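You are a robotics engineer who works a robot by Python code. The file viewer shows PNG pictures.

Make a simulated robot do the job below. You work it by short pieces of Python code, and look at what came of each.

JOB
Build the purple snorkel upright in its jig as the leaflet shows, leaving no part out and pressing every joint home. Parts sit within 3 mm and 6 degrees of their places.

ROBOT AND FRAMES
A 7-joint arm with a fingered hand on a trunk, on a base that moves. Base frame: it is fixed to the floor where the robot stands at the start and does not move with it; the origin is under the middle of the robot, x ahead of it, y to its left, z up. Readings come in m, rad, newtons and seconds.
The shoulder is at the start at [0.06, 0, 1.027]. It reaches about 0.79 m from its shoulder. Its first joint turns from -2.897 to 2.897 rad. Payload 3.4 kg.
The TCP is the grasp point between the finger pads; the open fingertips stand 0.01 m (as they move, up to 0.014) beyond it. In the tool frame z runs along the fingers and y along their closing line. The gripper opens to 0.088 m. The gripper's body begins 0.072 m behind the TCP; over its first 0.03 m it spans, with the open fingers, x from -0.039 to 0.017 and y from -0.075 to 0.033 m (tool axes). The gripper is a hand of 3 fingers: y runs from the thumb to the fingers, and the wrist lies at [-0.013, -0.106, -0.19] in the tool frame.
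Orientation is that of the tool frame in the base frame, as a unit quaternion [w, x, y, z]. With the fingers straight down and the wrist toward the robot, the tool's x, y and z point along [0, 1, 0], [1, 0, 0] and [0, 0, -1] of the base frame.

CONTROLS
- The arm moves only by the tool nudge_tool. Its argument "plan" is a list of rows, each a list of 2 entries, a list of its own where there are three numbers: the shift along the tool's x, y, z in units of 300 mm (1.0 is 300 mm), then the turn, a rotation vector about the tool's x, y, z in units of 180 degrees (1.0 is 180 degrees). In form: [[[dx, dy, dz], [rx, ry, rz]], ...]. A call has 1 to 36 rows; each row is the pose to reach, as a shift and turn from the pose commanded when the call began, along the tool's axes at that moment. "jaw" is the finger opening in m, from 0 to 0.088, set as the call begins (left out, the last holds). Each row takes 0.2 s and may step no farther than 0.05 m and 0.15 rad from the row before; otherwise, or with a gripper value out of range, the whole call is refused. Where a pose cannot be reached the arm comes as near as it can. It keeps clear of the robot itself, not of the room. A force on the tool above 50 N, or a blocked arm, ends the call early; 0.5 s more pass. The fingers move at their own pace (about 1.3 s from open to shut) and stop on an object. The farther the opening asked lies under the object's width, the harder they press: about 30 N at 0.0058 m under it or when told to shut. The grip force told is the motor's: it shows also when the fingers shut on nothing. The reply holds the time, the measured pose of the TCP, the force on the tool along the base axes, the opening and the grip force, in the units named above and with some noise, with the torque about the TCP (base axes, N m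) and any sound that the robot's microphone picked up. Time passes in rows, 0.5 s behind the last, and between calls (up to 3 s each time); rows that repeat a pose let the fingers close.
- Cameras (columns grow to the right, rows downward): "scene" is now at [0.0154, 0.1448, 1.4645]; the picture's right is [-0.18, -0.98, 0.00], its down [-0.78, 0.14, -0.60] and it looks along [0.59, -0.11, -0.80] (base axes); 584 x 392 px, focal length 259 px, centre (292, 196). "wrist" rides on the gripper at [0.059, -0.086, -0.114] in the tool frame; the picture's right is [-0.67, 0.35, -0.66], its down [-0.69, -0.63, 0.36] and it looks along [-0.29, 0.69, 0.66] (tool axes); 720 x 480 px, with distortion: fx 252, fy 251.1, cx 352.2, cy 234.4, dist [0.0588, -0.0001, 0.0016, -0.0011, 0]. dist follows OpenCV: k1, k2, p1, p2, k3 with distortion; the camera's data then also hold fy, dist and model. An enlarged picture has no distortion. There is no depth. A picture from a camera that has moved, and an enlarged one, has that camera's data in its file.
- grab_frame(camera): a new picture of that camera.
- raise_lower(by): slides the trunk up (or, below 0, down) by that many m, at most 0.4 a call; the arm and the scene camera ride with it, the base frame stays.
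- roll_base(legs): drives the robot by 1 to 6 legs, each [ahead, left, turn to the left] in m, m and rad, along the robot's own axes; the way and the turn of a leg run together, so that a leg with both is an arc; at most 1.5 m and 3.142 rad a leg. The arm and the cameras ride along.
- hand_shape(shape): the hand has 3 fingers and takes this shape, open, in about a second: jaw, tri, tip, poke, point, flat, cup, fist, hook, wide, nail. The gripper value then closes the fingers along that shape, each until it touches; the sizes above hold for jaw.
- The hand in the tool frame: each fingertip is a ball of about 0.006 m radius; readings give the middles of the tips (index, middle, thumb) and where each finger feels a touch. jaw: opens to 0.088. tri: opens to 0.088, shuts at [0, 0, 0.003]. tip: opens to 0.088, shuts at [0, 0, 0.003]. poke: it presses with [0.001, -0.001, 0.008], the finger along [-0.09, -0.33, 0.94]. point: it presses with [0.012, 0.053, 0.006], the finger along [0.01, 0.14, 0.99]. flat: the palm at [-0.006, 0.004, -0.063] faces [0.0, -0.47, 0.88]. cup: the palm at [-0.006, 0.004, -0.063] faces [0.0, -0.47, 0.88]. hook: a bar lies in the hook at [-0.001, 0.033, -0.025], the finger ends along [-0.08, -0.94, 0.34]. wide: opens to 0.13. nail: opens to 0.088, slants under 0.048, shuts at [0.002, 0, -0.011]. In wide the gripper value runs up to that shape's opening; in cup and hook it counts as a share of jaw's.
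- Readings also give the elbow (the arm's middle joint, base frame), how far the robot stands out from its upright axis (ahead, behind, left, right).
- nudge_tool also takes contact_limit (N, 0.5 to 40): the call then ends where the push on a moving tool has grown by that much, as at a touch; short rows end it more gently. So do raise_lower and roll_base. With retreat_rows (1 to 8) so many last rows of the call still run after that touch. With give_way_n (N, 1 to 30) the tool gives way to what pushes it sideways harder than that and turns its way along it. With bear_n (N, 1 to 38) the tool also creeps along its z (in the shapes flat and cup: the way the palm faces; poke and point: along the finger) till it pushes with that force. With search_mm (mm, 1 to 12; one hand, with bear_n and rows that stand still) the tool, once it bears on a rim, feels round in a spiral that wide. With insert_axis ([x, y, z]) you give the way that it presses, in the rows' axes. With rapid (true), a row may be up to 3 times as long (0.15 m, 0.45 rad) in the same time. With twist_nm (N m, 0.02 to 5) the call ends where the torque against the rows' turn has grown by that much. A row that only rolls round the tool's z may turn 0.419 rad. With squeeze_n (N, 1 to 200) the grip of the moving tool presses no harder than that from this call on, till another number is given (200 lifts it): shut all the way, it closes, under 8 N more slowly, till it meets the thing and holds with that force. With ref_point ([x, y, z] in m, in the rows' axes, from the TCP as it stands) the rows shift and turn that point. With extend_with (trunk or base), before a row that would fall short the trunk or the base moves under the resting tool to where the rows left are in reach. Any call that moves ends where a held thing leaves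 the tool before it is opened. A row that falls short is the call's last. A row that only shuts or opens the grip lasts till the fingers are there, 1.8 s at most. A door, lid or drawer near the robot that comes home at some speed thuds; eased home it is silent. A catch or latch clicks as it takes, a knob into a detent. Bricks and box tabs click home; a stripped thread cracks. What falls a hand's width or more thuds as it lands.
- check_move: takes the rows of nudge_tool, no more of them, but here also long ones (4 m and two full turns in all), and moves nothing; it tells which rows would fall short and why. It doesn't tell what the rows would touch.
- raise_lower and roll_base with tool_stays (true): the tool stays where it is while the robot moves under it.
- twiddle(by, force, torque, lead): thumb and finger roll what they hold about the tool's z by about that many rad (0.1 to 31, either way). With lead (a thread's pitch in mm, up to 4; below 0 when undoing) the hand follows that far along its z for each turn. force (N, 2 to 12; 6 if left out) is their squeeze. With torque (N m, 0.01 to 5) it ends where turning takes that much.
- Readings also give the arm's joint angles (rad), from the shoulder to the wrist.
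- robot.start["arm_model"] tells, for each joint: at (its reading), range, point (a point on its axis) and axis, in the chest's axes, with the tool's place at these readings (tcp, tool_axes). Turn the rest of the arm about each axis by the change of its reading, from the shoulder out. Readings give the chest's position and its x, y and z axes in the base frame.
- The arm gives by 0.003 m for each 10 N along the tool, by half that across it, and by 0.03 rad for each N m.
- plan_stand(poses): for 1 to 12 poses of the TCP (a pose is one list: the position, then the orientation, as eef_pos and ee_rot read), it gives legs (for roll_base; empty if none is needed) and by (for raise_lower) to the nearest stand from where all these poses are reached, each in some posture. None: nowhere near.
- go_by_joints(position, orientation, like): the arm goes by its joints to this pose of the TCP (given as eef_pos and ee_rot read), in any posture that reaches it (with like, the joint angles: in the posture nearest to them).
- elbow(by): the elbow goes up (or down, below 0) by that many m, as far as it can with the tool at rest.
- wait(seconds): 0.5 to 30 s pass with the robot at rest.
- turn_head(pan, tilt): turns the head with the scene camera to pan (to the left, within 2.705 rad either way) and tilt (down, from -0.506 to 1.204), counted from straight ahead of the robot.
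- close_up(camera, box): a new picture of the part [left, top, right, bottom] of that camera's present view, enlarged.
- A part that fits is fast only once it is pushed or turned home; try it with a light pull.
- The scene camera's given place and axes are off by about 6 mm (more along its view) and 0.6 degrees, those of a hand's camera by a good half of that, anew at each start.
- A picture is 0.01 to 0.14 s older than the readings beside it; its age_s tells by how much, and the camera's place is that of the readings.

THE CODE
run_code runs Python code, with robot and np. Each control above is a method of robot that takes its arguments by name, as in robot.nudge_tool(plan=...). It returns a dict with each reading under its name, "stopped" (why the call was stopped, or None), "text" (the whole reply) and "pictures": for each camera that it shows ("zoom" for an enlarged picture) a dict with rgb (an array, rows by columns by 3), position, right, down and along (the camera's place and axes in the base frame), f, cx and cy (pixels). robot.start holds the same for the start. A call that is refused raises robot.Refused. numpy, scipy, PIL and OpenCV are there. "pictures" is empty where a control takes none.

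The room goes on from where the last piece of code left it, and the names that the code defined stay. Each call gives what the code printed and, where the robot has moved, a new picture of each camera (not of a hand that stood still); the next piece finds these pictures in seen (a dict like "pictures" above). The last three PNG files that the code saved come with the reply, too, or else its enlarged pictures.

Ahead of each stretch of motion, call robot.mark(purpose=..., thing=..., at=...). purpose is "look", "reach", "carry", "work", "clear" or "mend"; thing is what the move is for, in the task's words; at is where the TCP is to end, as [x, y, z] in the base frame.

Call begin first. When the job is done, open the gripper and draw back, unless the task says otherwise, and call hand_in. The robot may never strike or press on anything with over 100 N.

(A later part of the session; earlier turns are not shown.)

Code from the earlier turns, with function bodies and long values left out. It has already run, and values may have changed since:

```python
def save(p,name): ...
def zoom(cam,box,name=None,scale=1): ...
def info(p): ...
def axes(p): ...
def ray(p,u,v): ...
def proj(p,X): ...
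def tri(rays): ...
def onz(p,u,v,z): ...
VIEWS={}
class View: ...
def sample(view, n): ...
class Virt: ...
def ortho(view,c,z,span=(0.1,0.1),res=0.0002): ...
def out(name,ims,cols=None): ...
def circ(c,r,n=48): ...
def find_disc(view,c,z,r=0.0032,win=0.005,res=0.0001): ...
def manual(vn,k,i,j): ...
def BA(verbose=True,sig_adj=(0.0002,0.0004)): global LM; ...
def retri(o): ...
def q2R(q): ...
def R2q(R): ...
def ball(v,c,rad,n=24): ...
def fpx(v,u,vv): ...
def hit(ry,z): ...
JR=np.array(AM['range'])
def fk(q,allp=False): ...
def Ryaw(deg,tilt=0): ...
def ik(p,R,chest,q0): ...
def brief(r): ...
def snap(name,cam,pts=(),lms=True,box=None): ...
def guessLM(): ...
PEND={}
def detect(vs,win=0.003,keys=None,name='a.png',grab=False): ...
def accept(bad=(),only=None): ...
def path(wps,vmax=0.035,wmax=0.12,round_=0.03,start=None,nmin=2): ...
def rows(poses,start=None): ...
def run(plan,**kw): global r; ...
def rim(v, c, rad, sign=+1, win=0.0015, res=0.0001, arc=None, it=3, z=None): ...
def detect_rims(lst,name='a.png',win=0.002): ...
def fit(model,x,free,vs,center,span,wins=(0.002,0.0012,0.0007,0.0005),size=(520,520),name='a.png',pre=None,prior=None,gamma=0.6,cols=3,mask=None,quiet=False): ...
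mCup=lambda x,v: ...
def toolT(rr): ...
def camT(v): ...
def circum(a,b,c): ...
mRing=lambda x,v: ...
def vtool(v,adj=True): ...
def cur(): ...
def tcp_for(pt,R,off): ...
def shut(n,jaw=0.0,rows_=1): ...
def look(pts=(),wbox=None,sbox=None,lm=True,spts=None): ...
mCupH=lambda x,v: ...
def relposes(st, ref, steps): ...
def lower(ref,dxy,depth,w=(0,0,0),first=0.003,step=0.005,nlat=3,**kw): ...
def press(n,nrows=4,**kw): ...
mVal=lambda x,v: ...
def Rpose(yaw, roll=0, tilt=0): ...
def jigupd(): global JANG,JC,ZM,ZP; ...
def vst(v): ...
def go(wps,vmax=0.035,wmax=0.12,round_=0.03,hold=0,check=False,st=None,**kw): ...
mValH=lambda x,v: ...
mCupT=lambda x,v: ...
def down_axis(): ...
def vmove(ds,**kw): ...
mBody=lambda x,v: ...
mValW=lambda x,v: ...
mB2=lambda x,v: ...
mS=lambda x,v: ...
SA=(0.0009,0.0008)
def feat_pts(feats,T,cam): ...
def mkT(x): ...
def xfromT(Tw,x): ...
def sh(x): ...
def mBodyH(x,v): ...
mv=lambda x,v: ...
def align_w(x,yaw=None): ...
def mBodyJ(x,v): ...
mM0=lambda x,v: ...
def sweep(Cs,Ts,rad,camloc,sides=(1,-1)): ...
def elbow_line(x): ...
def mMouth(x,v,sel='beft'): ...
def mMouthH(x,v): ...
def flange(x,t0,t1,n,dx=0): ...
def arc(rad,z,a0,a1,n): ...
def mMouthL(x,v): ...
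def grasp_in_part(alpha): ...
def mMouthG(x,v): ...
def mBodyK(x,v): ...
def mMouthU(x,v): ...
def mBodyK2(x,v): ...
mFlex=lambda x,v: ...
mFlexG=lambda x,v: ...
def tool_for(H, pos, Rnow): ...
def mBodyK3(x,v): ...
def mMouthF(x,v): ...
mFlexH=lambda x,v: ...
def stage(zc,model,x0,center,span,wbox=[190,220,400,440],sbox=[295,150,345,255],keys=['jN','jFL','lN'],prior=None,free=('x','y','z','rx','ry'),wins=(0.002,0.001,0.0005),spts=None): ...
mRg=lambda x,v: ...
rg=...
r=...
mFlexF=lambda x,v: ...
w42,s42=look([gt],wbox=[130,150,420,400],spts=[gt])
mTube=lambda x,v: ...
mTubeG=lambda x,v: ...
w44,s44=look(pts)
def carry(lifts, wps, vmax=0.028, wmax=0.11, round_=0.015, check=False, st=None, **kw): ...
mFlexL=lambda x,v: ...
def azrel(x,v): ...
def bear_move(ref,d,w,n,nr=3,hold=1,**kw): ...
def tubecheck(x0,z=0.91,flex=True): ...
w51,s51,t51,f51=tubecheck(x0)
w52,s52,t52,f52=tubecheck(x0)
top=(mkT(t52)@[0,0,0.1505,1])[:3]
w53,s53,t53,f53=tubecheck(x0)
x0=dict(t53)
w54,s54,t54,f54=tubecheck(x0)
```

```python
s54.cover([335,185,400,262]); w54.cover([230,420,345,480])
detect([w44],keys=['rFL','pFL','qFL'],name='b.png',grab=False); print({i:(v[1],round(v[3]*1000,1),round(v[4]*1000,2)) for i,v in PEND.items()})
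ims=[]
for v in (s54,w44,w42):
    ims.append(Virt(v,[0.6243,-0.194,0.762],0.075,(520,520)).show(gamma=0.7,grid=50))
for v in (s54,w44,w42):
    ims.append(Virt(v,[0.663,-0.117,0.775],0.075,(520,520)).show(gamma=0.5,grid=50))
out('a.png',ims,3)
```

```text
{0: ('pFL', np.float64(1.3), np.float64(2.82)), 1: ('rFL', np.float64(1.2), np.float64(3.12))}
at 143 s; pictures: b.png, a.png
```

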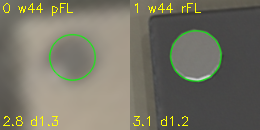

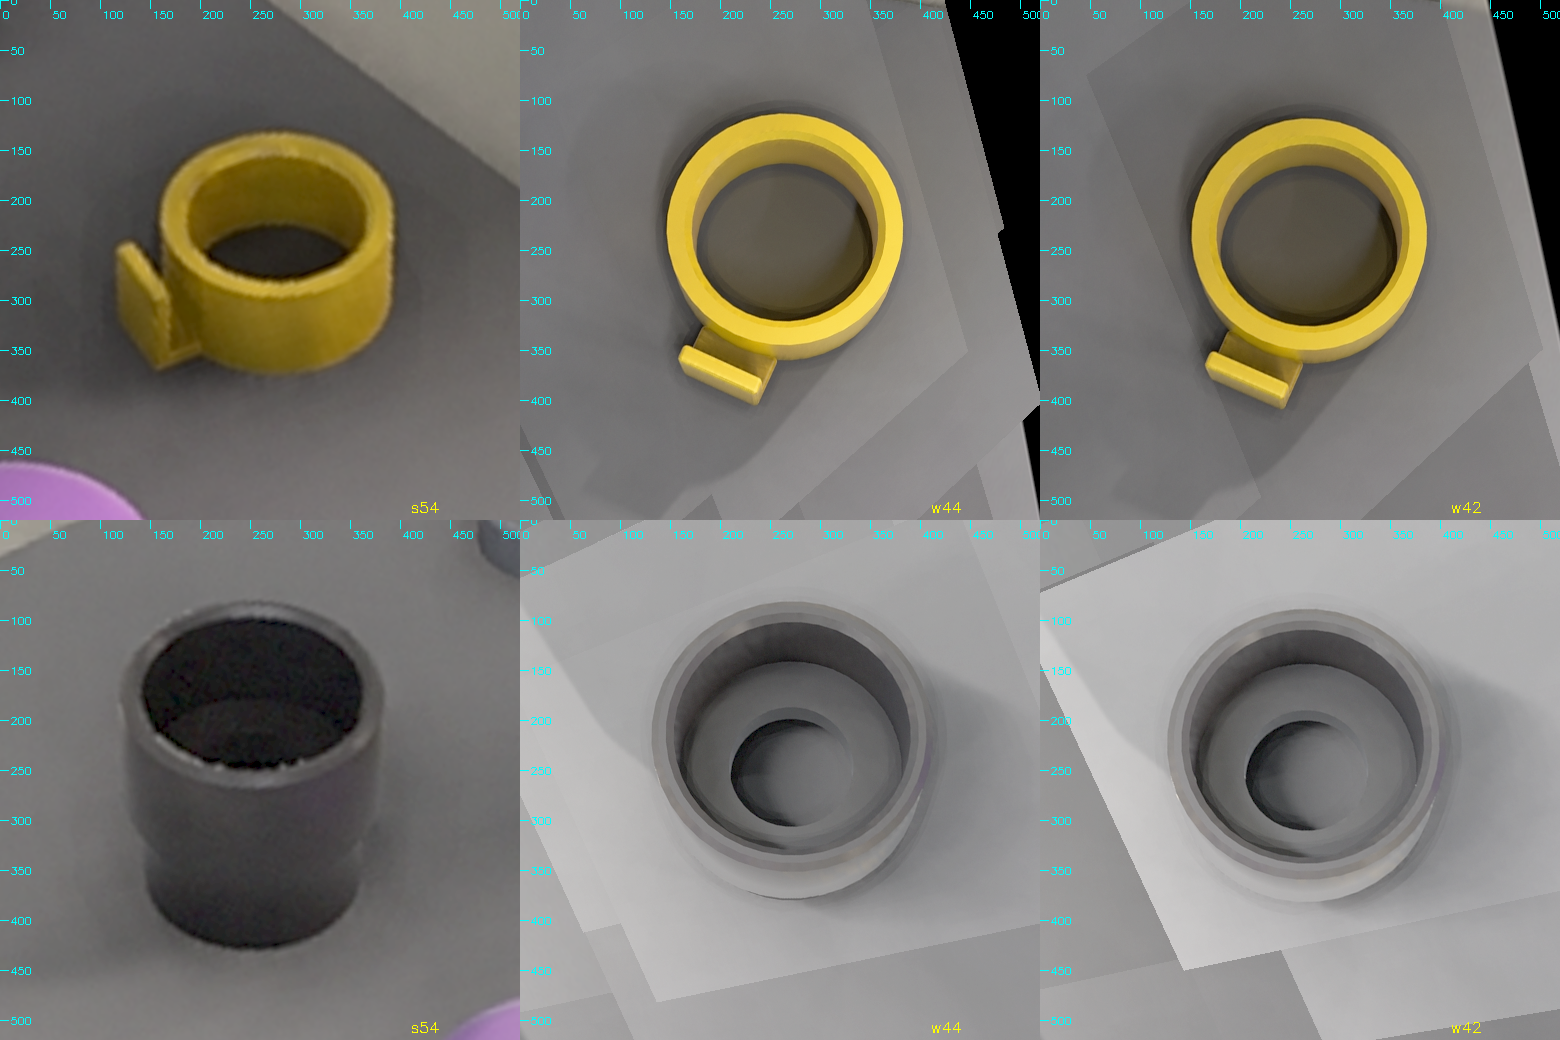

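```python
accept(); BA(sig_adj=SA,verbose=False); jigupd()
def line(a,b,n,m=0.12):
    a=np.array(a,float);b=np.array(b,float); t=np.linspace(m,1-m,n)[:,None]; return ('pts',a+(b-a)*t,np.tile((b-a)/np.linalg.norm(b-a),(n,1)))
def tri2(pairs):
    A=np.zeros((3,3));b=np.zeros(3)
    for o,d in pairs:
        M=np.eye(3)-np.outer(d,d);A+=M;b+=M@o
    X=np.linalg.solve(A,b); return X,[np.linalg.norm(np.cross(X-o,d))*1000 for o,d in pairs]
vs_=Virt(s54,[0.6243,-0.194,0.762],0.075,(520,520)); vw_=Virt(w42,[0.6243,-0.194,0.762],0.075,(520,520))
for a,b in (((126,245),(1213-1040,358)),((161,293),(1284-1040,392))):
    X,e=tri2([vs_.ray(*a),vw_.ray(*b)]); print(X,e,X-[rg['x'],rg['y'],rg['z']])
```

```text
JC [0.5284 0.0593] ZP 0.7579 ZM 0.754 ang -85.18
[ 0.6323 -0.1762  0.7696] [np.float64(0.14619469047340733), np.float64(0.14619469047364822)] [0.0081 0.0207 0.0158]
[ 0.6215 -0.1742  0.7698] [np.float64(0.003623162862505497), np.float64(0.0036231628627065924)] [-0.0028  0.0228  0.016 ]
at 143 s; pictures: none, as the robot has not moved
```

```python
def mRing(x,v):
    d1,d2,hw,ht=x['d1'],x['d2'],x['hw'],x['ht']
    f=[('circ',x['R'],x['H']-0.0003,-180,180),('circ',x['R'],0.0003,-25,70),('limb',x['R'],0.002,x['H']-0.002,5,(1,)),('circ',x['ri'],0.0003,150,210)]
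    f+=[line([d1,-hw,ht],[d1,hw,ht],10),line([d2,-hw,ht-0.0004],[d2,hw,ht-0.0004],10),line([d1,-hw,ht],[d2,-hw,ht],3,0.25)]
    if v.cam=='scene': f+=[line([d2,-hw,0],[d2,-hw,ht],8),line([d2,-hw,0],[d2,hw,0],8),line([d2,hw,0],[0.017,hw,0],4)]
    else: f+=[line([d1,hw,ht],[d2,hw,ht],3,0.25)]
    return f
rg2=dict(rg); rg2.update(yaw=np.radians(80),d1=0.0207,d2=0.0233,hw=0.0062,ht=0.016)
rg2=fit(mRing,rg2,['x','y','yaw','R','H','ri','d1','d2','hw','ht'],[s54,w44,w42],0.008,0.07,wins=(0.001,0.0007,0.0004),gamma=0.7,size=(520,520)); sh(rg2)
```

```text
{'x': (623.8, 0.03), 'y': (-196.77, 0.03), 'yaw': (1411.69, 2.99), 'R': (16.51, 0.02), 'H': (16.77, 0.1), 'ri': (13.31, 0.07), 'd1': (20.51, 0.06), 'd2': (22.93, 0.05), 'hw': (5.93, 0.06), 'ht': (15.56, 0.16)} med 0.037 n 326
{'x': 623.8, 'y': -196.8, 'z': 753.8, 'rx': 0.0, 'ry': 0.0} yaw 80.88
at 143 s; pictures: a.png
```

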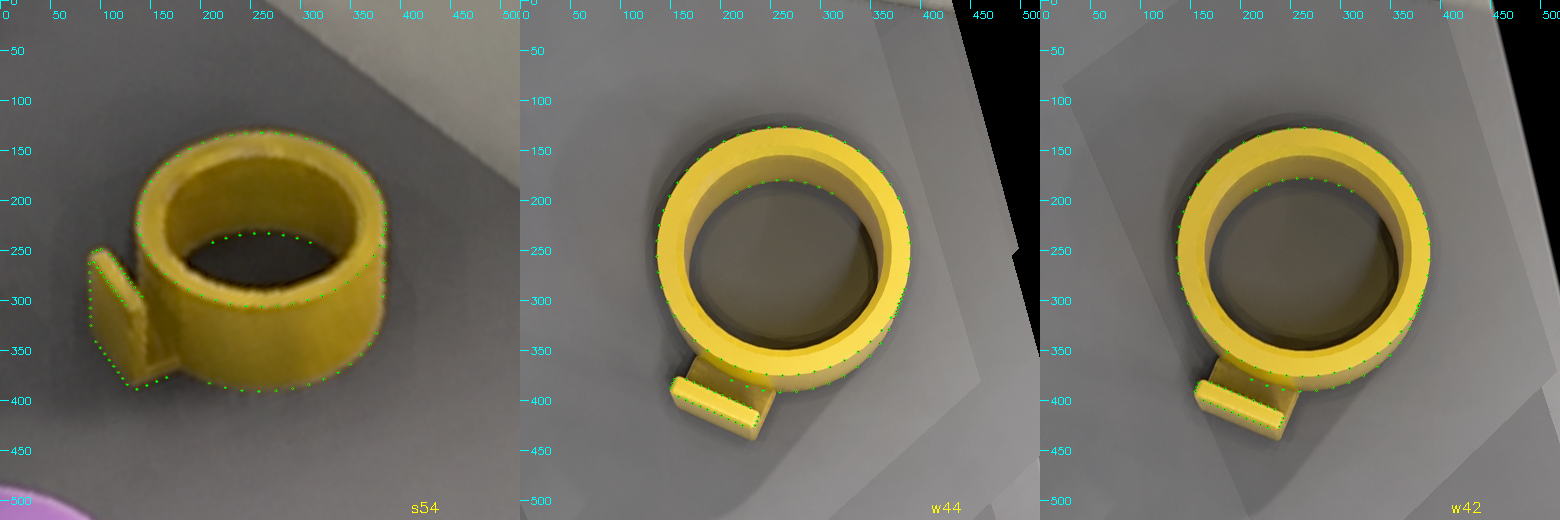

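```python
RR=Rpose(-2,-30)
def lvl(R):
    # level frame: u (level part of tool x), v (closing axis), w up
    v=R[:,1].copy(); v[2]=0; v/=np.linalg.norm(v); u=np.cross([0,0,1.],v); return np.c_[u,v,[0,0,1.]]
L=lvl(RR); tips=np.array([[0.005,0.02,0.003],[-0.009,0.02,0.003],[0.0003,-0.02,0.0027]])
print(np.round((tips@RR.T)@L*1000,1))
pg=np.array([rg2['x'],rg2['y'],rg2['z']+0.0139])-L@np.array([0.0008,-0.0005,0]); print(pg)
st=cur()
wps=[(st[0]+[0.003,-0.002,0.03],st[1]),([0.575,-0.04,1.04],Rpose(38,-8)),([0.618,-0.185,0.87],Rpose(3,-28)),(pg+[0,0,0.034],RR)]
go(wps,vmax=0.04,wmax=0.125,round_=0.02,check=True)
go(wps+[(pg,RR)],vmax=0.04,wmax=0.125,round_=0.02,check=True)
chest=np.array(r['chest position']); q=np.array(r['joint angles'])
for p_,R_ in path(wps+[(pg,RR)],0.04,0.125,0.02,start=st):
    q,e=ik(p_,R_,chest,q)
print(np.round(q,2),e,np.round(fk(q,True)[1]+chest,3)); print(JR.T)
for p_,R_ in path([([0.61,-0.18,0.9],RR),([0.55,0.0,1.075],Rpose(12,-30)),([0.53,0.06,1.07],Rpose(12,-30)),([0.529,0.059,0.97],Rpose(12,-30))],0.04,0.125,0.02,start=(pg,RR)):
    q,e=ik(p_,R_,chest,q); print(np.round(p_,3),np.round(q,2),round(e,3))
```

```text
[[  5.8  20.   -0.1]
 [ -6.3  20.   -7.1]
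 [  1.6 -20.   -2.2]]
[ 0.6243 -0.1976  0.7677]
15 every row is in reach
fingertips at the last pose, as now bent (base frame): [[0.65, -0.193, 0.802], [0.65, -0.205, 0.796], [0.595, -0.196, 0.802]]
16 every row is in reach
fingertips at the last pose, as now bent (base frame): [[0.65, -0.193, 0.768], [0.65, -0.205, 0.761], [0.595, -0.196, 0.768]]
[ 0.6   0.95 -0.28  1.28  1.22  1.1  -1.24] 4.833316169860175e-07 [[ 0.16   0.05   0.803]
 [ 0.16   0.05   0.956]
 [ 0.212  0.014  1.002]
 [ 0.345 -0.088  1.081]
 [ 0.413 -0.162  1.049]
 [ 0.515 -0.3    0.926]
 [ 0.558 -0.273  0.877]]
[[-2.8623 -1.4661 -2.5656  0.0349 -2.8623 -2.0071 -3.002 ]
 [ 2.8623  2.0595  2.5656  2.5656  2.8623  2.0071  3.002 ]]
[ 0.624 -0.197  0.773] [ 0.6   0.93 -0.28  1.29  1.22  1.1  -1.23] 0.0
[ 0.622 -0.195  0.788] [ 0.59  0.89 -0.29  1.31  1.21  1.11 -1.21] 0.0
[ 0.619 -0.192  0.813] [ 0.57  0.83 -0.31  1.34  1.18  1.13 -1.18] 0.0
[ 0.616 -0.187  0.846] [ 0.56  0.75 -0.32  1.37  1.15  1.16 -1.13] 0.0
[ 0.612 -0.182  0.882] [ 0.54  0.67 -0.34  1.37  1.11  1.2  -1.06] 0.0
[ 0.606 -0.167  0.912] [ 0.51  0.58 -0.36  1.41  1.08  1.23 -1.02] 0.0
[ 0.597 -0.142  0.937] [ 0.46  0.48 -0.36  1.48  1.03  1.24 -0.99] 0.0
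[ 0.589 -0.117  0.961] [ 0.42  0.39 -0.35  1.53  0.99  1.25 -0.95] 0.0
[ 0.581 -0.092  0.986] [ 0.38  0.3  -0.35  1.57  0.95  1.27 -0.9 ] 0.0
[ 0.572 -0.067  1.01 ] [ 0.34  0.21 -0.33  1.59  0.9   1.29 -0.85] 0.0
[ 0.564 -0.041  1.035] [ 0.31  0.14 -0.31  1.6   0.86  1.31 -0.78] 0.0
[ 0.555 -0.016  1.059] [ 0.28  0.07 -0.29  1.6   0.83  1.33 -0.72] 0.0
[0.546 0.013 1.073] [ 0.24 -0.01 -0.25  1.64  0.8   1.32 -0.65] 0.0
[0.535 0.046 1.07 ] [ 0.2  -0.1  -0.2   1.75  0.77  1.24 -0.6 ] 0.0
[0.53  0.06  1.048] [ 0.19 -0.14 -0.17  1.86  0.78  1.17 -0.62] 0.0
[0.529 0.059 1.014] [ 0.19 -0.13 -0.18  1.96  0.81  1.09 -0.71] 0.0
[0.529 0.059 0.99 ] [ 0.19 -0.11 -0.19  2.02  0.85  1.05 -0.78] 0.0
[0.529 0.059 0.975] [ 0.19 -0.1  -0.19  2.05  0.87  1.02 -0.83] 0.0
[0.529 0.059 0.97 ] [ 0.19 -0.09 -0.19  2.06  0.88  1.01 -0.84] 0.0
at 143 s; pictures: scene, wrist
```

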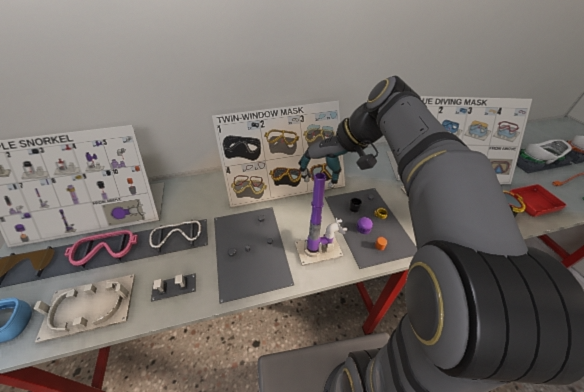

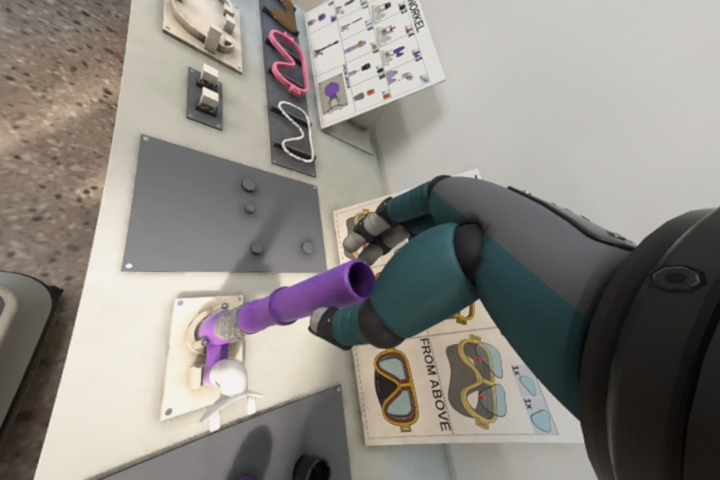

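```python
ims=[]
for nm in ['s0','s3','s4','s20','s37','w42']:
    if nm in VIEWS:
        v=VIEWS[nm]
        try: ims.append(Virt(v,[0.58,-0.32,0.78],0.4,(520,520)).show(gamma=0.8,pts=[np.array([0.515,-0.3,0.754]),np.array([0.558,-0.273,0.754])]))
        except Exception as e: print(nm,e)
out('a.png',ims,3); print(list(VIEWS)[:12])
```

```text
['s1', 'w0', 's2', 's3', 'w1', 's4', 'w2', 'w3', 's5', 'w4', 's6', 'w7']
at 143 s; pictures: a.png
```

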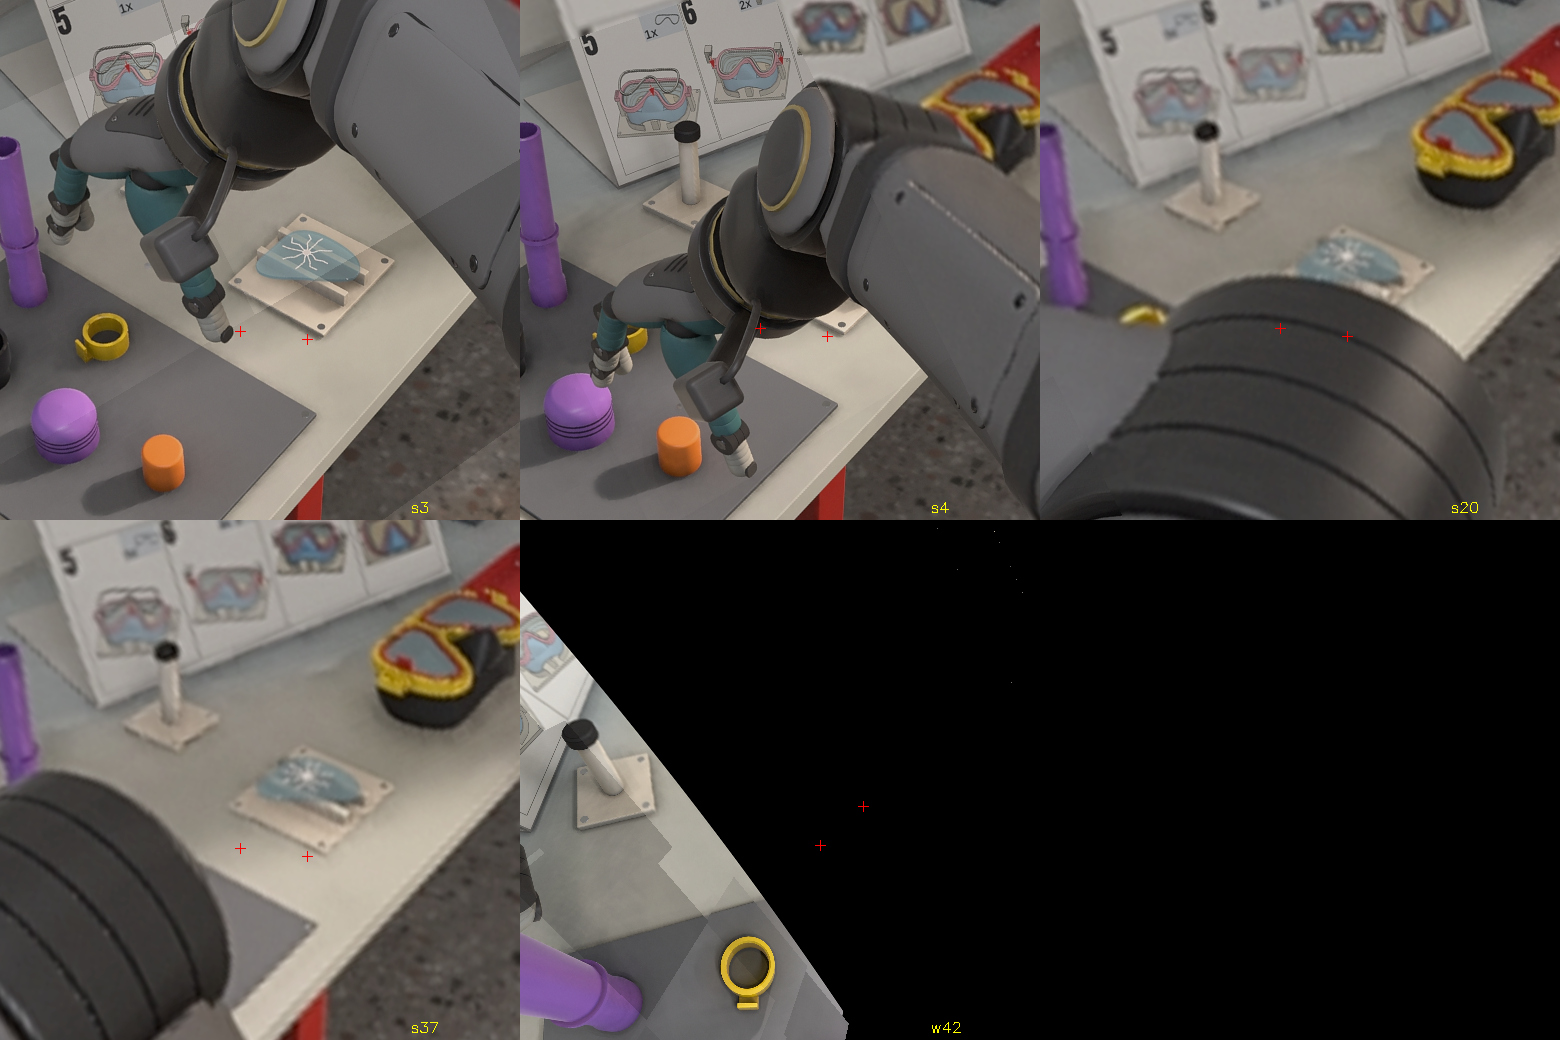

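```python
robot.mark(purpose='reach',thing='yellow clip ring',at=np.round(pg,4).tolist())
go(wps,vmax=0.04,wmax=0.125,round_=0.02,jaw=0.047)
```

```text
t=146.8 | stopped=None | eef_pos=[0.6226, -0.1984, 0.8028] | ee_rot=[-0.178, 0.695, 0.671, 0.186] | ft_force=[0.5, -0.6, 0.2] | moment=[0.01, 0.02, -0.01] | gripper_width=0.0458 | grasp_force=0.0 | joint angles=[0.592, 0.869, -0.291, 1.304, 1.183, 1.126, -1.183]
   extra {"joints allow a turn about the tool's z of": [2.094, -0.698]}
   now [ 0.621  -0.1984  0.8016] err mm [-3.3 -0.8 -0.1] mrad [-1.7  0.6  0.4]
at 147 s; pictures: scene, wrist
```

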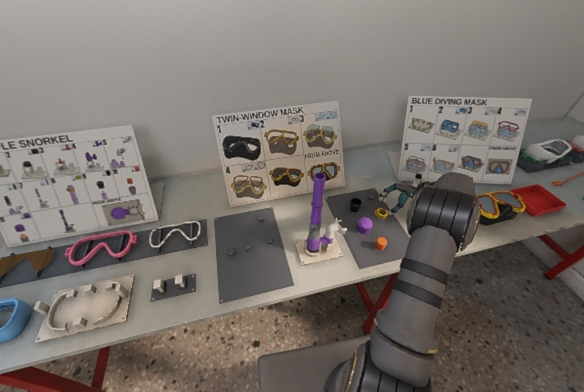

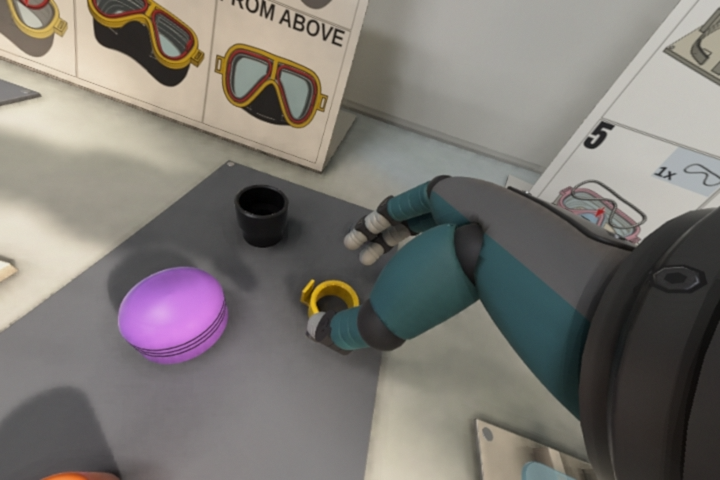

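```python
w55,s55=look([[0.6238,-0.1968,0.76]],wbox=[110,150,400,370],sbox=[300,160,420,262])
detect([w55,s55],keys=['rFL','qFL','jFR','rN','jN'],name='b.png',grab=True,win=0.004)
print({i:(v[0],v[1],round(v[3]*1000,1),round(v[4]*1000,2)) for i,v in PEND.items()})
ims=[Virt(v,[0.6238,-0.1968,0.775],0.11,(700,700)).show(curves=[feat_pts(mRing(rg2,v),mkT(rg2),v.pose()[0])[0]],gamma=0.7,grid=50) for v in (s55,w55)]
out('a.png',ims)
```

```text
views w55 s55
{0: ('w55', 'qFL', np.float64(2.4), np.float64(3.22)), 1: ('w55', 'rFL', np.float64(3.5), np.float64(3.12)), 2: ('s55', 'jFR', np.float64(2.8), np.float64(4.02)), 3: ('s55', 'jNL', np.float64(0.1), np.float64(2.92)), 4: ('s55', 'jNR', np.float64(0.0), np.float64(2.92)), 5: ('s55', 'qFL', np.float64(0.6), np.float64(2.52)), 6: ('s55', 'rFL', np.float64(0.0), np.float64(3.32)), 7: ('s55', 'rNL', np.float64(5.0), np.float64(2.82)), 8: ('s55', 'rNR', np.float64(4.4), np.float64(2.72))}
at 147 s; pictures: b.png, a.png
```

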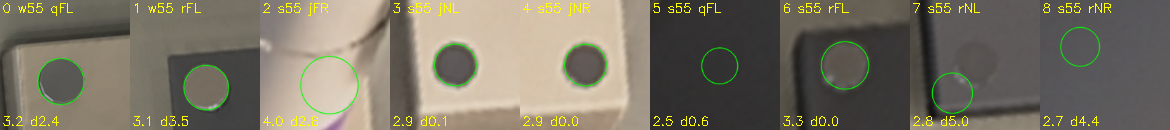

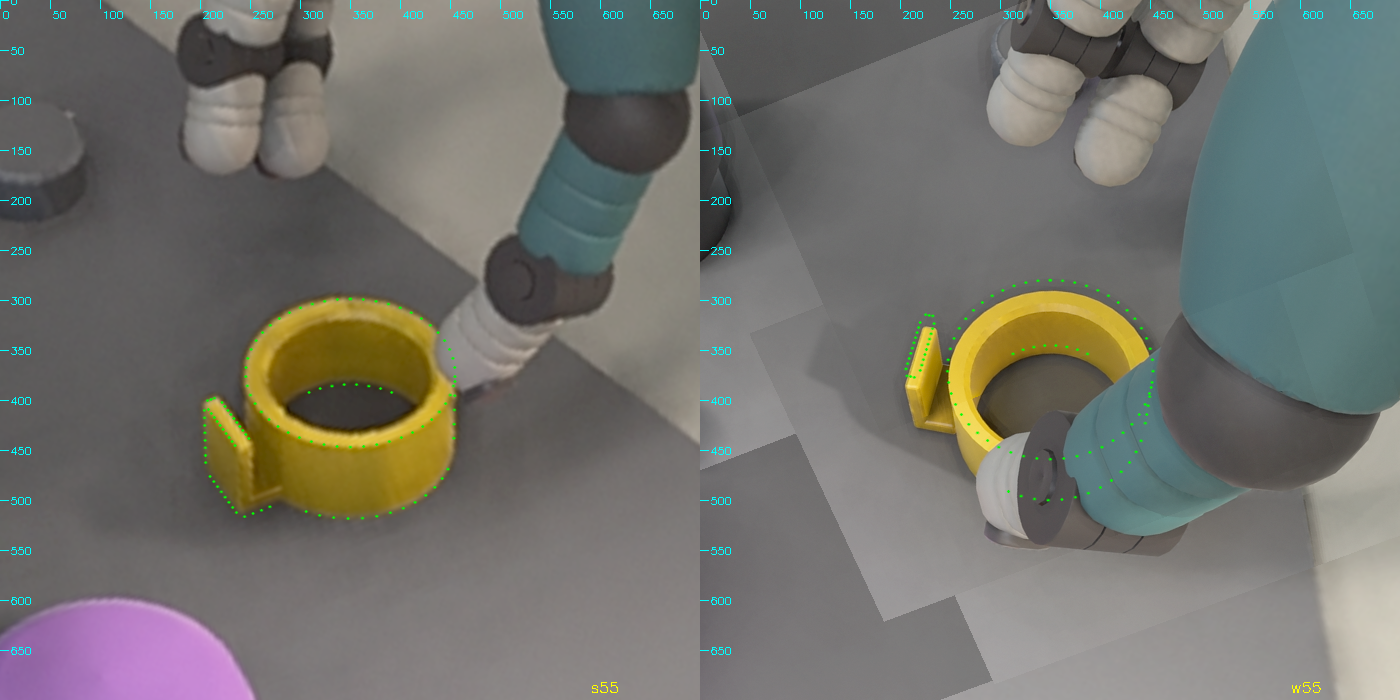

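```python
accept(only=[0,1,3,4,6]); BA(sig_adj=SA,verbose=False); jigupd(); print(np.round(w55.R0@w55.adj[:3]*1000,1))
def tipsph(T,tips,v,rad=0.006):
    o=[]
    for t in tips:
        c=T[:3,:3]@np.array(t)+T[:3,3]; d=c-v.pose()[0]; d/=np.linalg.norm(d); a=np.cross(d,[0,0,1.]); a/=np.linalg.norm(a); b=np.cross(d,a); th=np.linspace(0,2*np.pi,24,endpoint=False)
        o.append(c+rad*(np.cos(th)[:,None]*a+np.sin(th)[:,None]*b))
    return o
T55=vtool(w55); print(T55[:3,3], r['eef_pos'], r['fingertips'])
print([np.round(T55[:3,:3]@np.array(t)+T55[:3,3],4) for t in r['fingertips']])
ims=[Virt(v,[0.6238,-0.1968,0.782],0.11,(700,700)).show(curves=[feat_pts(mRing(rg2,v),mkT(rg2),v.pose()[0])[0]]+tipsph(T55,r['fingertips'],v),gamma=0.7,grid=50) for v in (s55,w55)]
out('a.png',ims)
```

```text
JC [0.5283 0.0594] ZP 0.7578 ZM 0.7539 ang -85.18
[1.5 0.2 1.2]
[ 0.6225 -0.1982  0.8028] [0.6226, -0.1984, 0.8028] [[0.0061, 0.0295, 0.0038], [-0.0094, 0.0285, 0.0031], [0.0006, -0.0304, 0.0017]]
[array([ 0.6522, -0.1921,  0.8025]), array([ 0.6508, -0.2058,  0.7954]), array([ 0.5922, -0.1958,  0.8016])]
at 147 s; pictures: a.png
```

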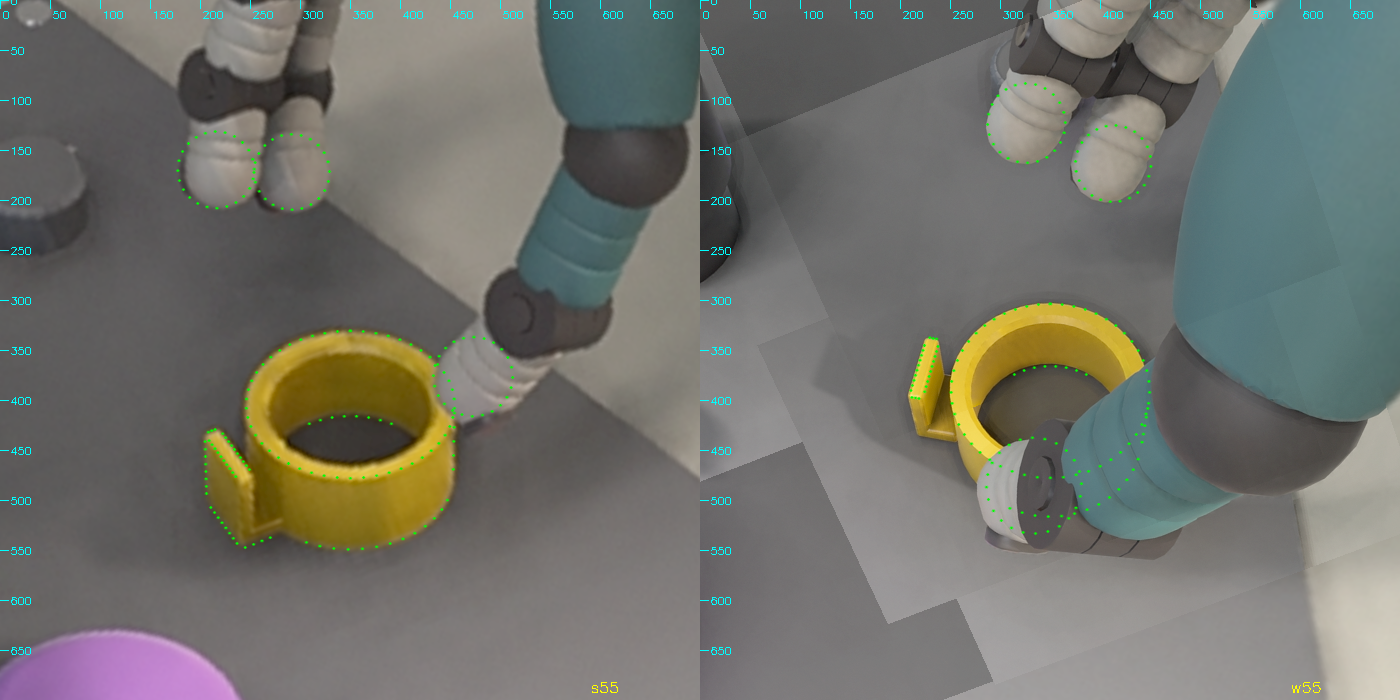

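```python
pg2=pg+[0,0,0.0003]
go([(pg2,RR)],vmax=0.009,st=vst(w55))
w56,s56=look([[0.6238,-0.1968,0.76]],wbox=[60,130,400,370],sbox=[340,180,420,240])
detect([w56,s56],keys=['rFL','qFL','jN'],name='b.png',grab=True,win=0.004)
print({i:(v[0],v[1],round(v[3]*1000,1),round(v[4]*1000,2)) for i,v in PEND.items()})
```

```text
t=148.4 | stopped=None | eef_pos=[0.625, -0.1974, 0.77] | ee_rot=[-0.178, 0.695, 0.671, 0.186] | ft_force=[0.0, -0.1, 0.2] | moment=[0.03, 0.0, -0.02] | gripper_width=0.0458 | grasp_force=0.1 | joint angles=[0.586, 0.949, -0.295, 1.286, 1.237, 1.1, -1.244]
   extra {'touch': [None, [-0.0126, 0.0287, 0.0097], None], "joints allow a turn about the tool's z of": [2.094, -0.698]}
   now [ 0.6265 -0.1984  0.768 ] err mm [ 2.3 -0.8  0. ] mrad [ 0.6 -1.9  1.3]
views w56 s56
{0: ('w56', 'qFL', np.float64(1.2), np.float64(3.22)), 1: ('w56', 'rFL', np.float64(1.6), np.float64(3.22)), 2: ('s56', 'jNL', np.float64(0.1), np.float64(2.92)), 3: ('s56', 'jNR', np.float64(0.0), np.float64(2.92)), 4: ('s56', 'qFL', np.float64(4.9), np.float64(2.62)), 5: ('s56', 'rFL', np.float64(0.1), np.float64(3.22))}
at 148 s; pictures: scene, wrist, b.png
```

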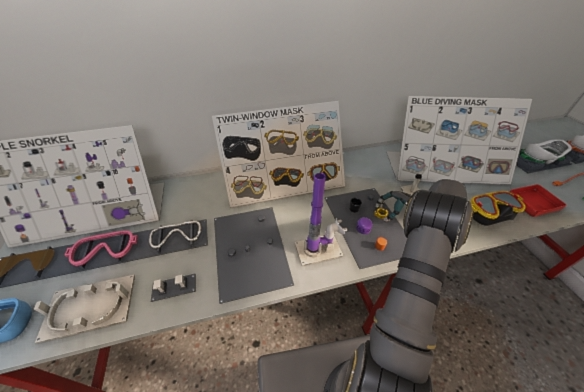

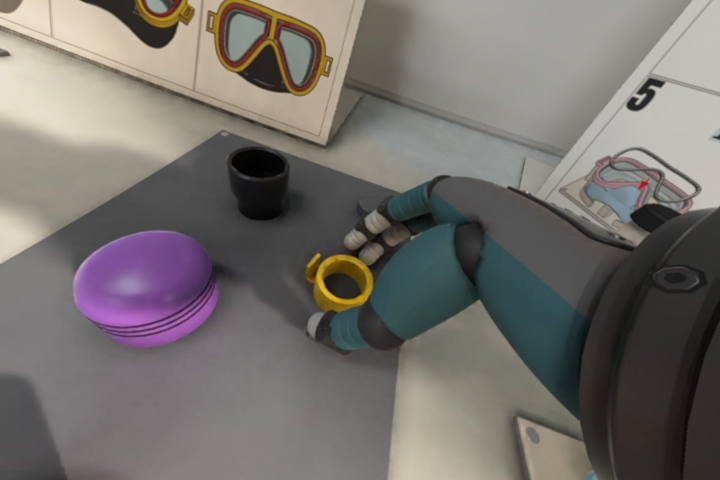

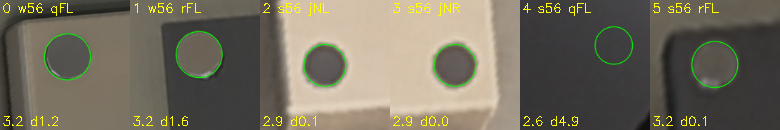

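```python
accept(only=[0,1,2,3,5]); BA(sig_adj=SA,verbose=False); jigupd(); print(np.round(w56.R0@w56.adj[:3]*1000,1))
T56=vtool(w56); print(T56[:3,3], pg2, r['fingertips'])
print([np.round(T56[:3,:3]@np.array(t)+T56[:3,3],4) for t in r['fingertips']])
ims=[Virt(v,[0.6238,-0.1968,0.765],0.1,(700,700)).show(curves=[feat_pts(mRing(rg2,v),mkT(rg2),v.pose()[0])[0]]+tipsph(T56,r['fingertips'],v),gamma=0.7,grid=50) for v in (s56,w56)]
out('a.png',ims)
```

```text
JC [0.5283 0.0593] ZP 0.7577 ZM 0.7537 ang -85.18
[-1.2  0.3  0.1]
[ 0.6253 -0.198   0.7681] [ 0.6243 -0.1976  0.768 ] [[0.0061, 0.0295, 0.0038], [-0.0094, 0.0285, 0.0031], [0.0006, -0.0304, 0.0017]]
[array([ 0.655 , -0.1918,  0.7679]), array([ 0.6536, -0.2056,  0.7607]), array([ 0.5949, -0.1957,  0.7669])]
at 148 s; pictures: a.png
```

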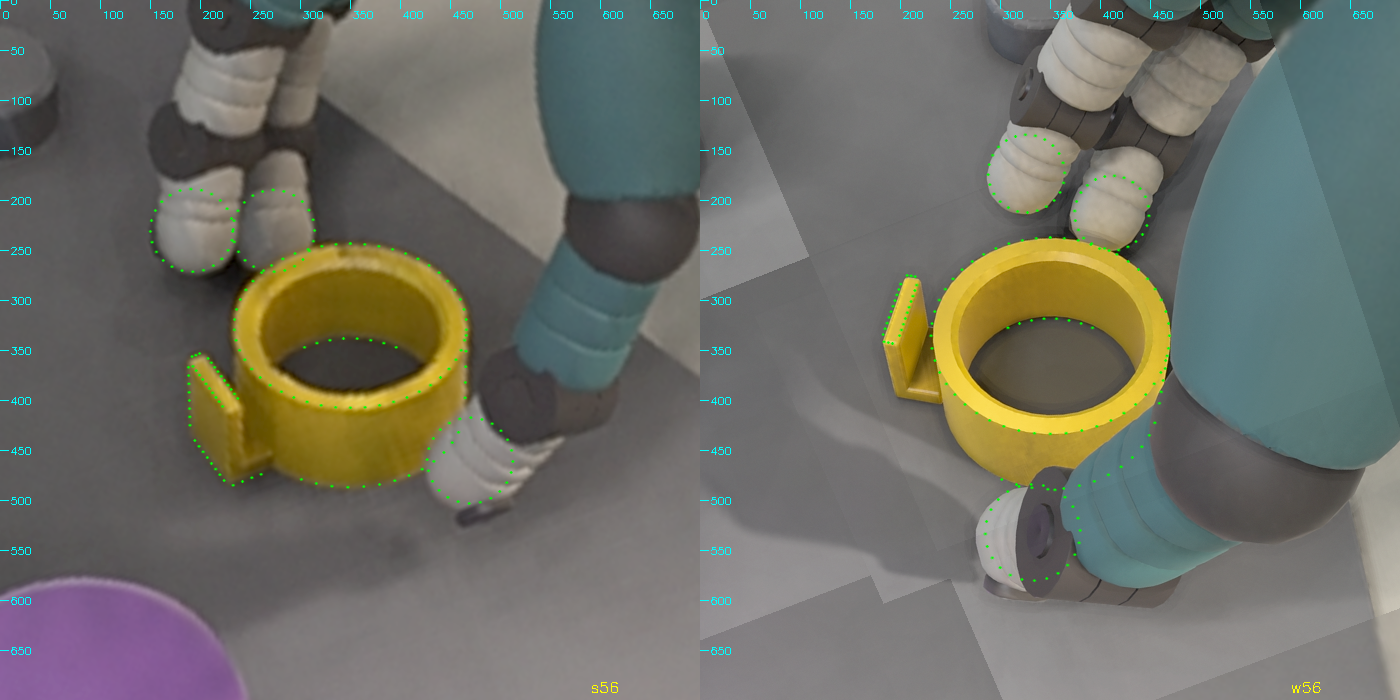

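```python
st=vst(w56); d=np.array([-0.001,0.0004,0.0002])
run(rows([(st[0]+d*t,st[1]) for t in (0.6,1,1,1,1,1)],st),jaw=0.0,squeeze_n=10); print(r['fingertips'])
w57,s57=look([[0.6238,-0.1968,0.76]],wbox=[280,200,400,360],sbox=[365,195,400,230])
detect([w57,s57],keys=['rFL','qFL','jN'],name='b.png',grab=True,win=0.004)
accept(only=[i for i,v in PEND.items() if (v[0],v[1])!=('s57','qFL') and 0.0027<v[4]<0.0034]); BA(sig_adj=SA,verbose=False)
def mRingG(x,v):
    d1,d2,hw,ht=x['d1'],x['d2'],x['hw'],x['ht']
    f=[('circ',x['R'],x['H']-0.0003,-180,180)]
    f+=[line([d1,-hw,ht],[d1,hw,ht],8),line([d2,-hw,ht-0.0004],[d2,hw,ht-0.0004],8),line([d2,-hw,0],[d2,-hw,ht],8)]
    f+=[('circ',x['ri'],0.0003,150,210),('circ',x['R'],0.0003,-45,0),line([d2,hw,0],[0.017,hw,0],4)]
    if v.cam=='scene': f+=[line([d2,-hw,0],[d2,hw,0],8)]
    else: f+=[line([d2,hw,0],[d2,hw,ht],8)]
    return f
g57=fit(mRingG,rg2,['x','y','z','rx','ry','yaw'],[s57,w57],0.008,0.09,wins=(0.002,0.001,0.0005),gamma=0.7,size=(700,700)); sh(g57)
```

```text
t=150.4 | stopped=None | eef_pos=[0.6237, -0.1977, 0.7692] | ee_rot=[-0.178, 0.695, 0.671, 0.186] | ft_force=[-0.1, -0.1, 0.6] | moment=[0.0, 0.02, 0.01] | gripper_width=0.0265 | grasp_force=10.0 | joint angles=[0.586, 0.948, -0.295, 1.292, 1.237, 1.098, -1.248]
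   extra {'mean force': [0.22, -0.29, 0.6], 'touch': [[0.0054, 0.0139, 0.003], [-0.0077, 0.0143, 0.0046], [-0.0004, -0.0181, 0.0023]], "joints allow a turn about the tool's z of": [2.094, -0.698]}
[[0.0062, 0.0177, 0.0027], [-0.0085, 0.0167, 0.003], [-0.0001, -0.0225, 0.0018]]
views w57 s57
{'x': (621.78, 0.14), 'y': (-196.79, 0.08), 'z': (754.2, 0.14), 'rx': (2.42, 5.5), 'ry': (57.42, 5.01), 'yaw': (1433.48, 7.76)} med 0.181 n 173
{'x': 621.8, 'y': -196.8, 'z': 754.2, 'rx': 2.4, 'ry': 57.4} yaw 82.13
at 150 s; pictures: scene, wrist, b.png, a.png
```

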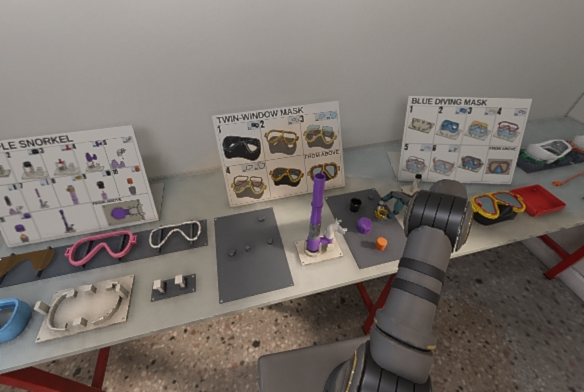

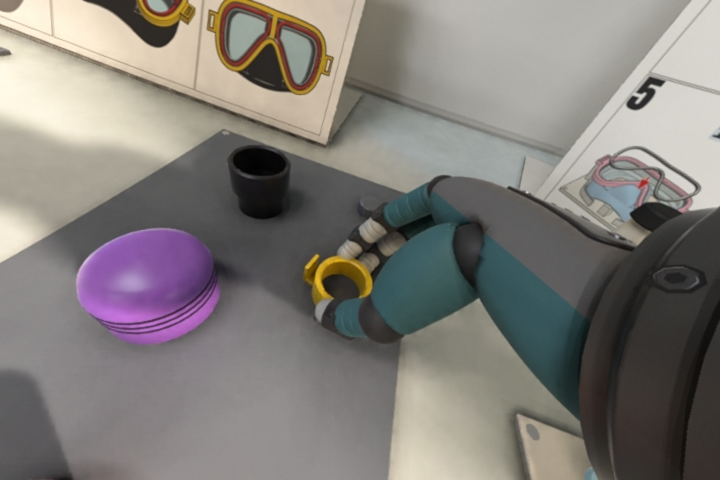

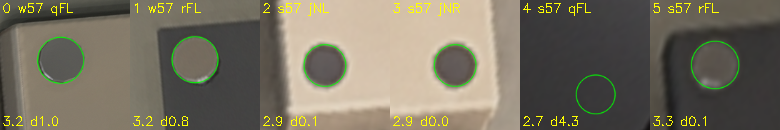

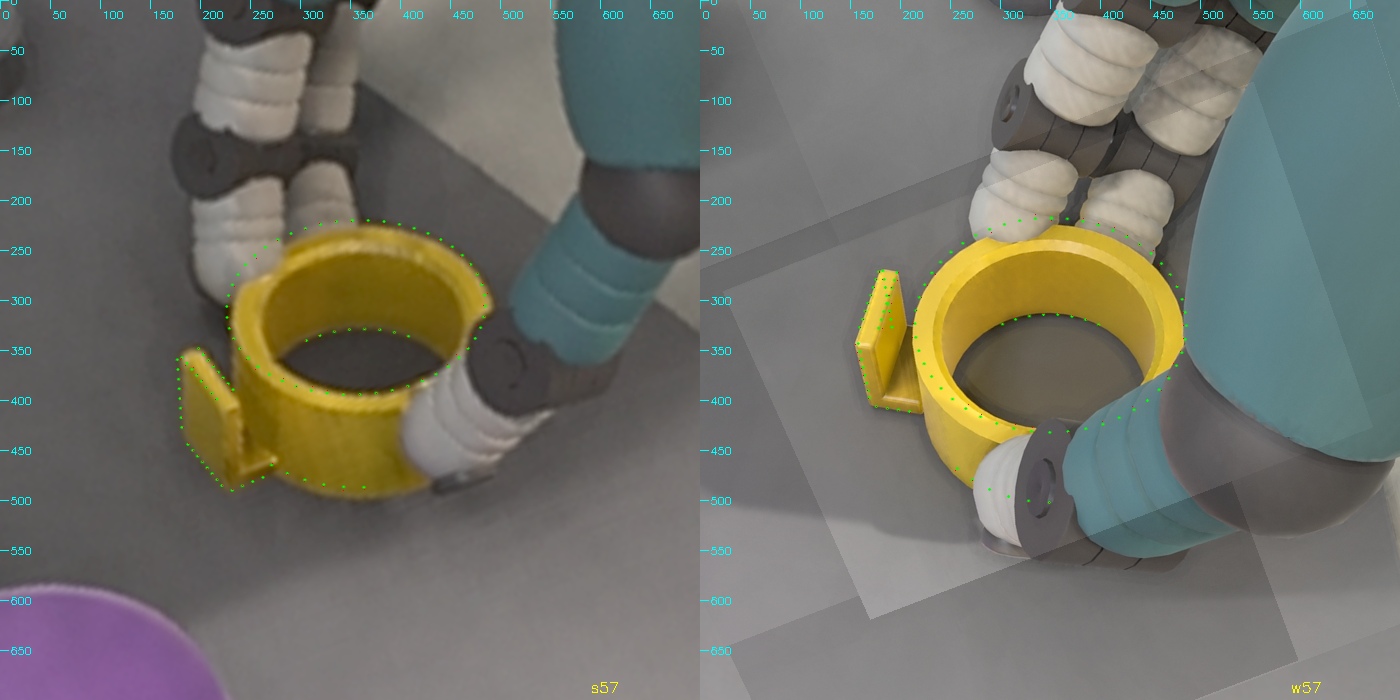

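```python
def mRingG(x,v):
    d1,d2,hw,ht=x['d1'],x['d2'],x['hw'],x['ht']
    if v.cam=='scene':
        f=[('circ',x['R'],x['H']-0.0002,100,180),('circ',x['R'],x['H']-0.0002,-140,-80),('circ',x['R'],x['H']-0.0008,-70,10),('circ',x['rin'],x['H']-x['c'],110,250),('circ',x['rin'],x['H']-x['c'],-50,30),('circ',x['R'],0.0003,-45,0),('circ',x['ri'],0.0003,150,210)]
        f+=[line([d1,-hw,ht],[d1,hw,ht],8),line([d2,-hw,0],[d2,-hw,ht],8),line([d2,-hw,0],[d2,hw,0],8),line([d2,hw,0],[0.017,hw,0],4)]
    else:
        f=[('circ',x['R'],x['H'],90,260),('circ',x['R'],x['H'],-100,-20),('circ',x['rc'],x['H'],70,340),('circ',x['rin'],x['H']-x['c'],70,340),('circ',x['ri'],0.0003,140,220),('circ',x['R'],0.0003,-70,-40)]
        f+=[line([d2,-hw,ht-0.0004],[d2,hw,ht-0.0004],8),line([d2,hw,0],[d2,hw,ht],8),line([d2,hw,0],[0.017,hw,0],4),line([d1,-hw,ht],[d2,-hw,ht],3,0.25),line([d1,-hw,0.008],[d1,-hw,ht],4)]
    return f
rg3=dict(rg2); rg3.update(rc=0.0137,rin=0.0126,c=0.0012,H=0.0162)
rg3=fit(mRingG,rg3,['x','y','yaw','R','H','ri','d1','d2','hw','ht','rc','rin','c'],[s54,s55,w56],0.008,0.07,wins=(0.0006,0.0004,0.0003),gamma=0.7,size=(520,520),name='b.png'); sh(rg3)
x0=dict(rg3); x0['x']-=0.002
g57=fit(mRingG,x0,['x','y','z','rx','ry','yaw'],[s57,w57],0.008,0.07,wins=(0.001,0.0006,0.0004),gamma=0.7,size=(700,700)); sh(g57)
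```

```text
{'x': (624.03, 0.06), 'y': (-196.98, 0.03), 'yaw': (1408.76, 4.37), 'R': (16.47, 0.03), 'H': (16.36, 0.08), 'ri': (13.53, 0.07), 'd1': (20.48, 0.09), 'd2': (22.93, 0.05), 'hw': (5.71, 0.07), 'ht': (15.18, 0.16), 'rc': (13.97, 0.05), 'rin': (12.89, 0.04), 'c': (1.21, 0.08)} med 0.055 n 357
{'x': 624.0, 'y': -197.0, 'z': 753.8, 'rx': 0.0, 'ry': 0.0} yaw 80.72
{'x': (621.1, 0.07), 'y': (-196.51, 0.04), 'z': (754.14, 0.07), 'rx': (6.98, 3.26), 'ry': (-7.26, 3.34), 'yaw': (1405.9, 4.56)} med 0.053 n 250
{'x': 621.1, 'y': -196.5, 'z': 754.1, 'rx': 7.0, 'ry': -7.3} yaw 80.55
at 150 s; pictures: b.png, a.png
```

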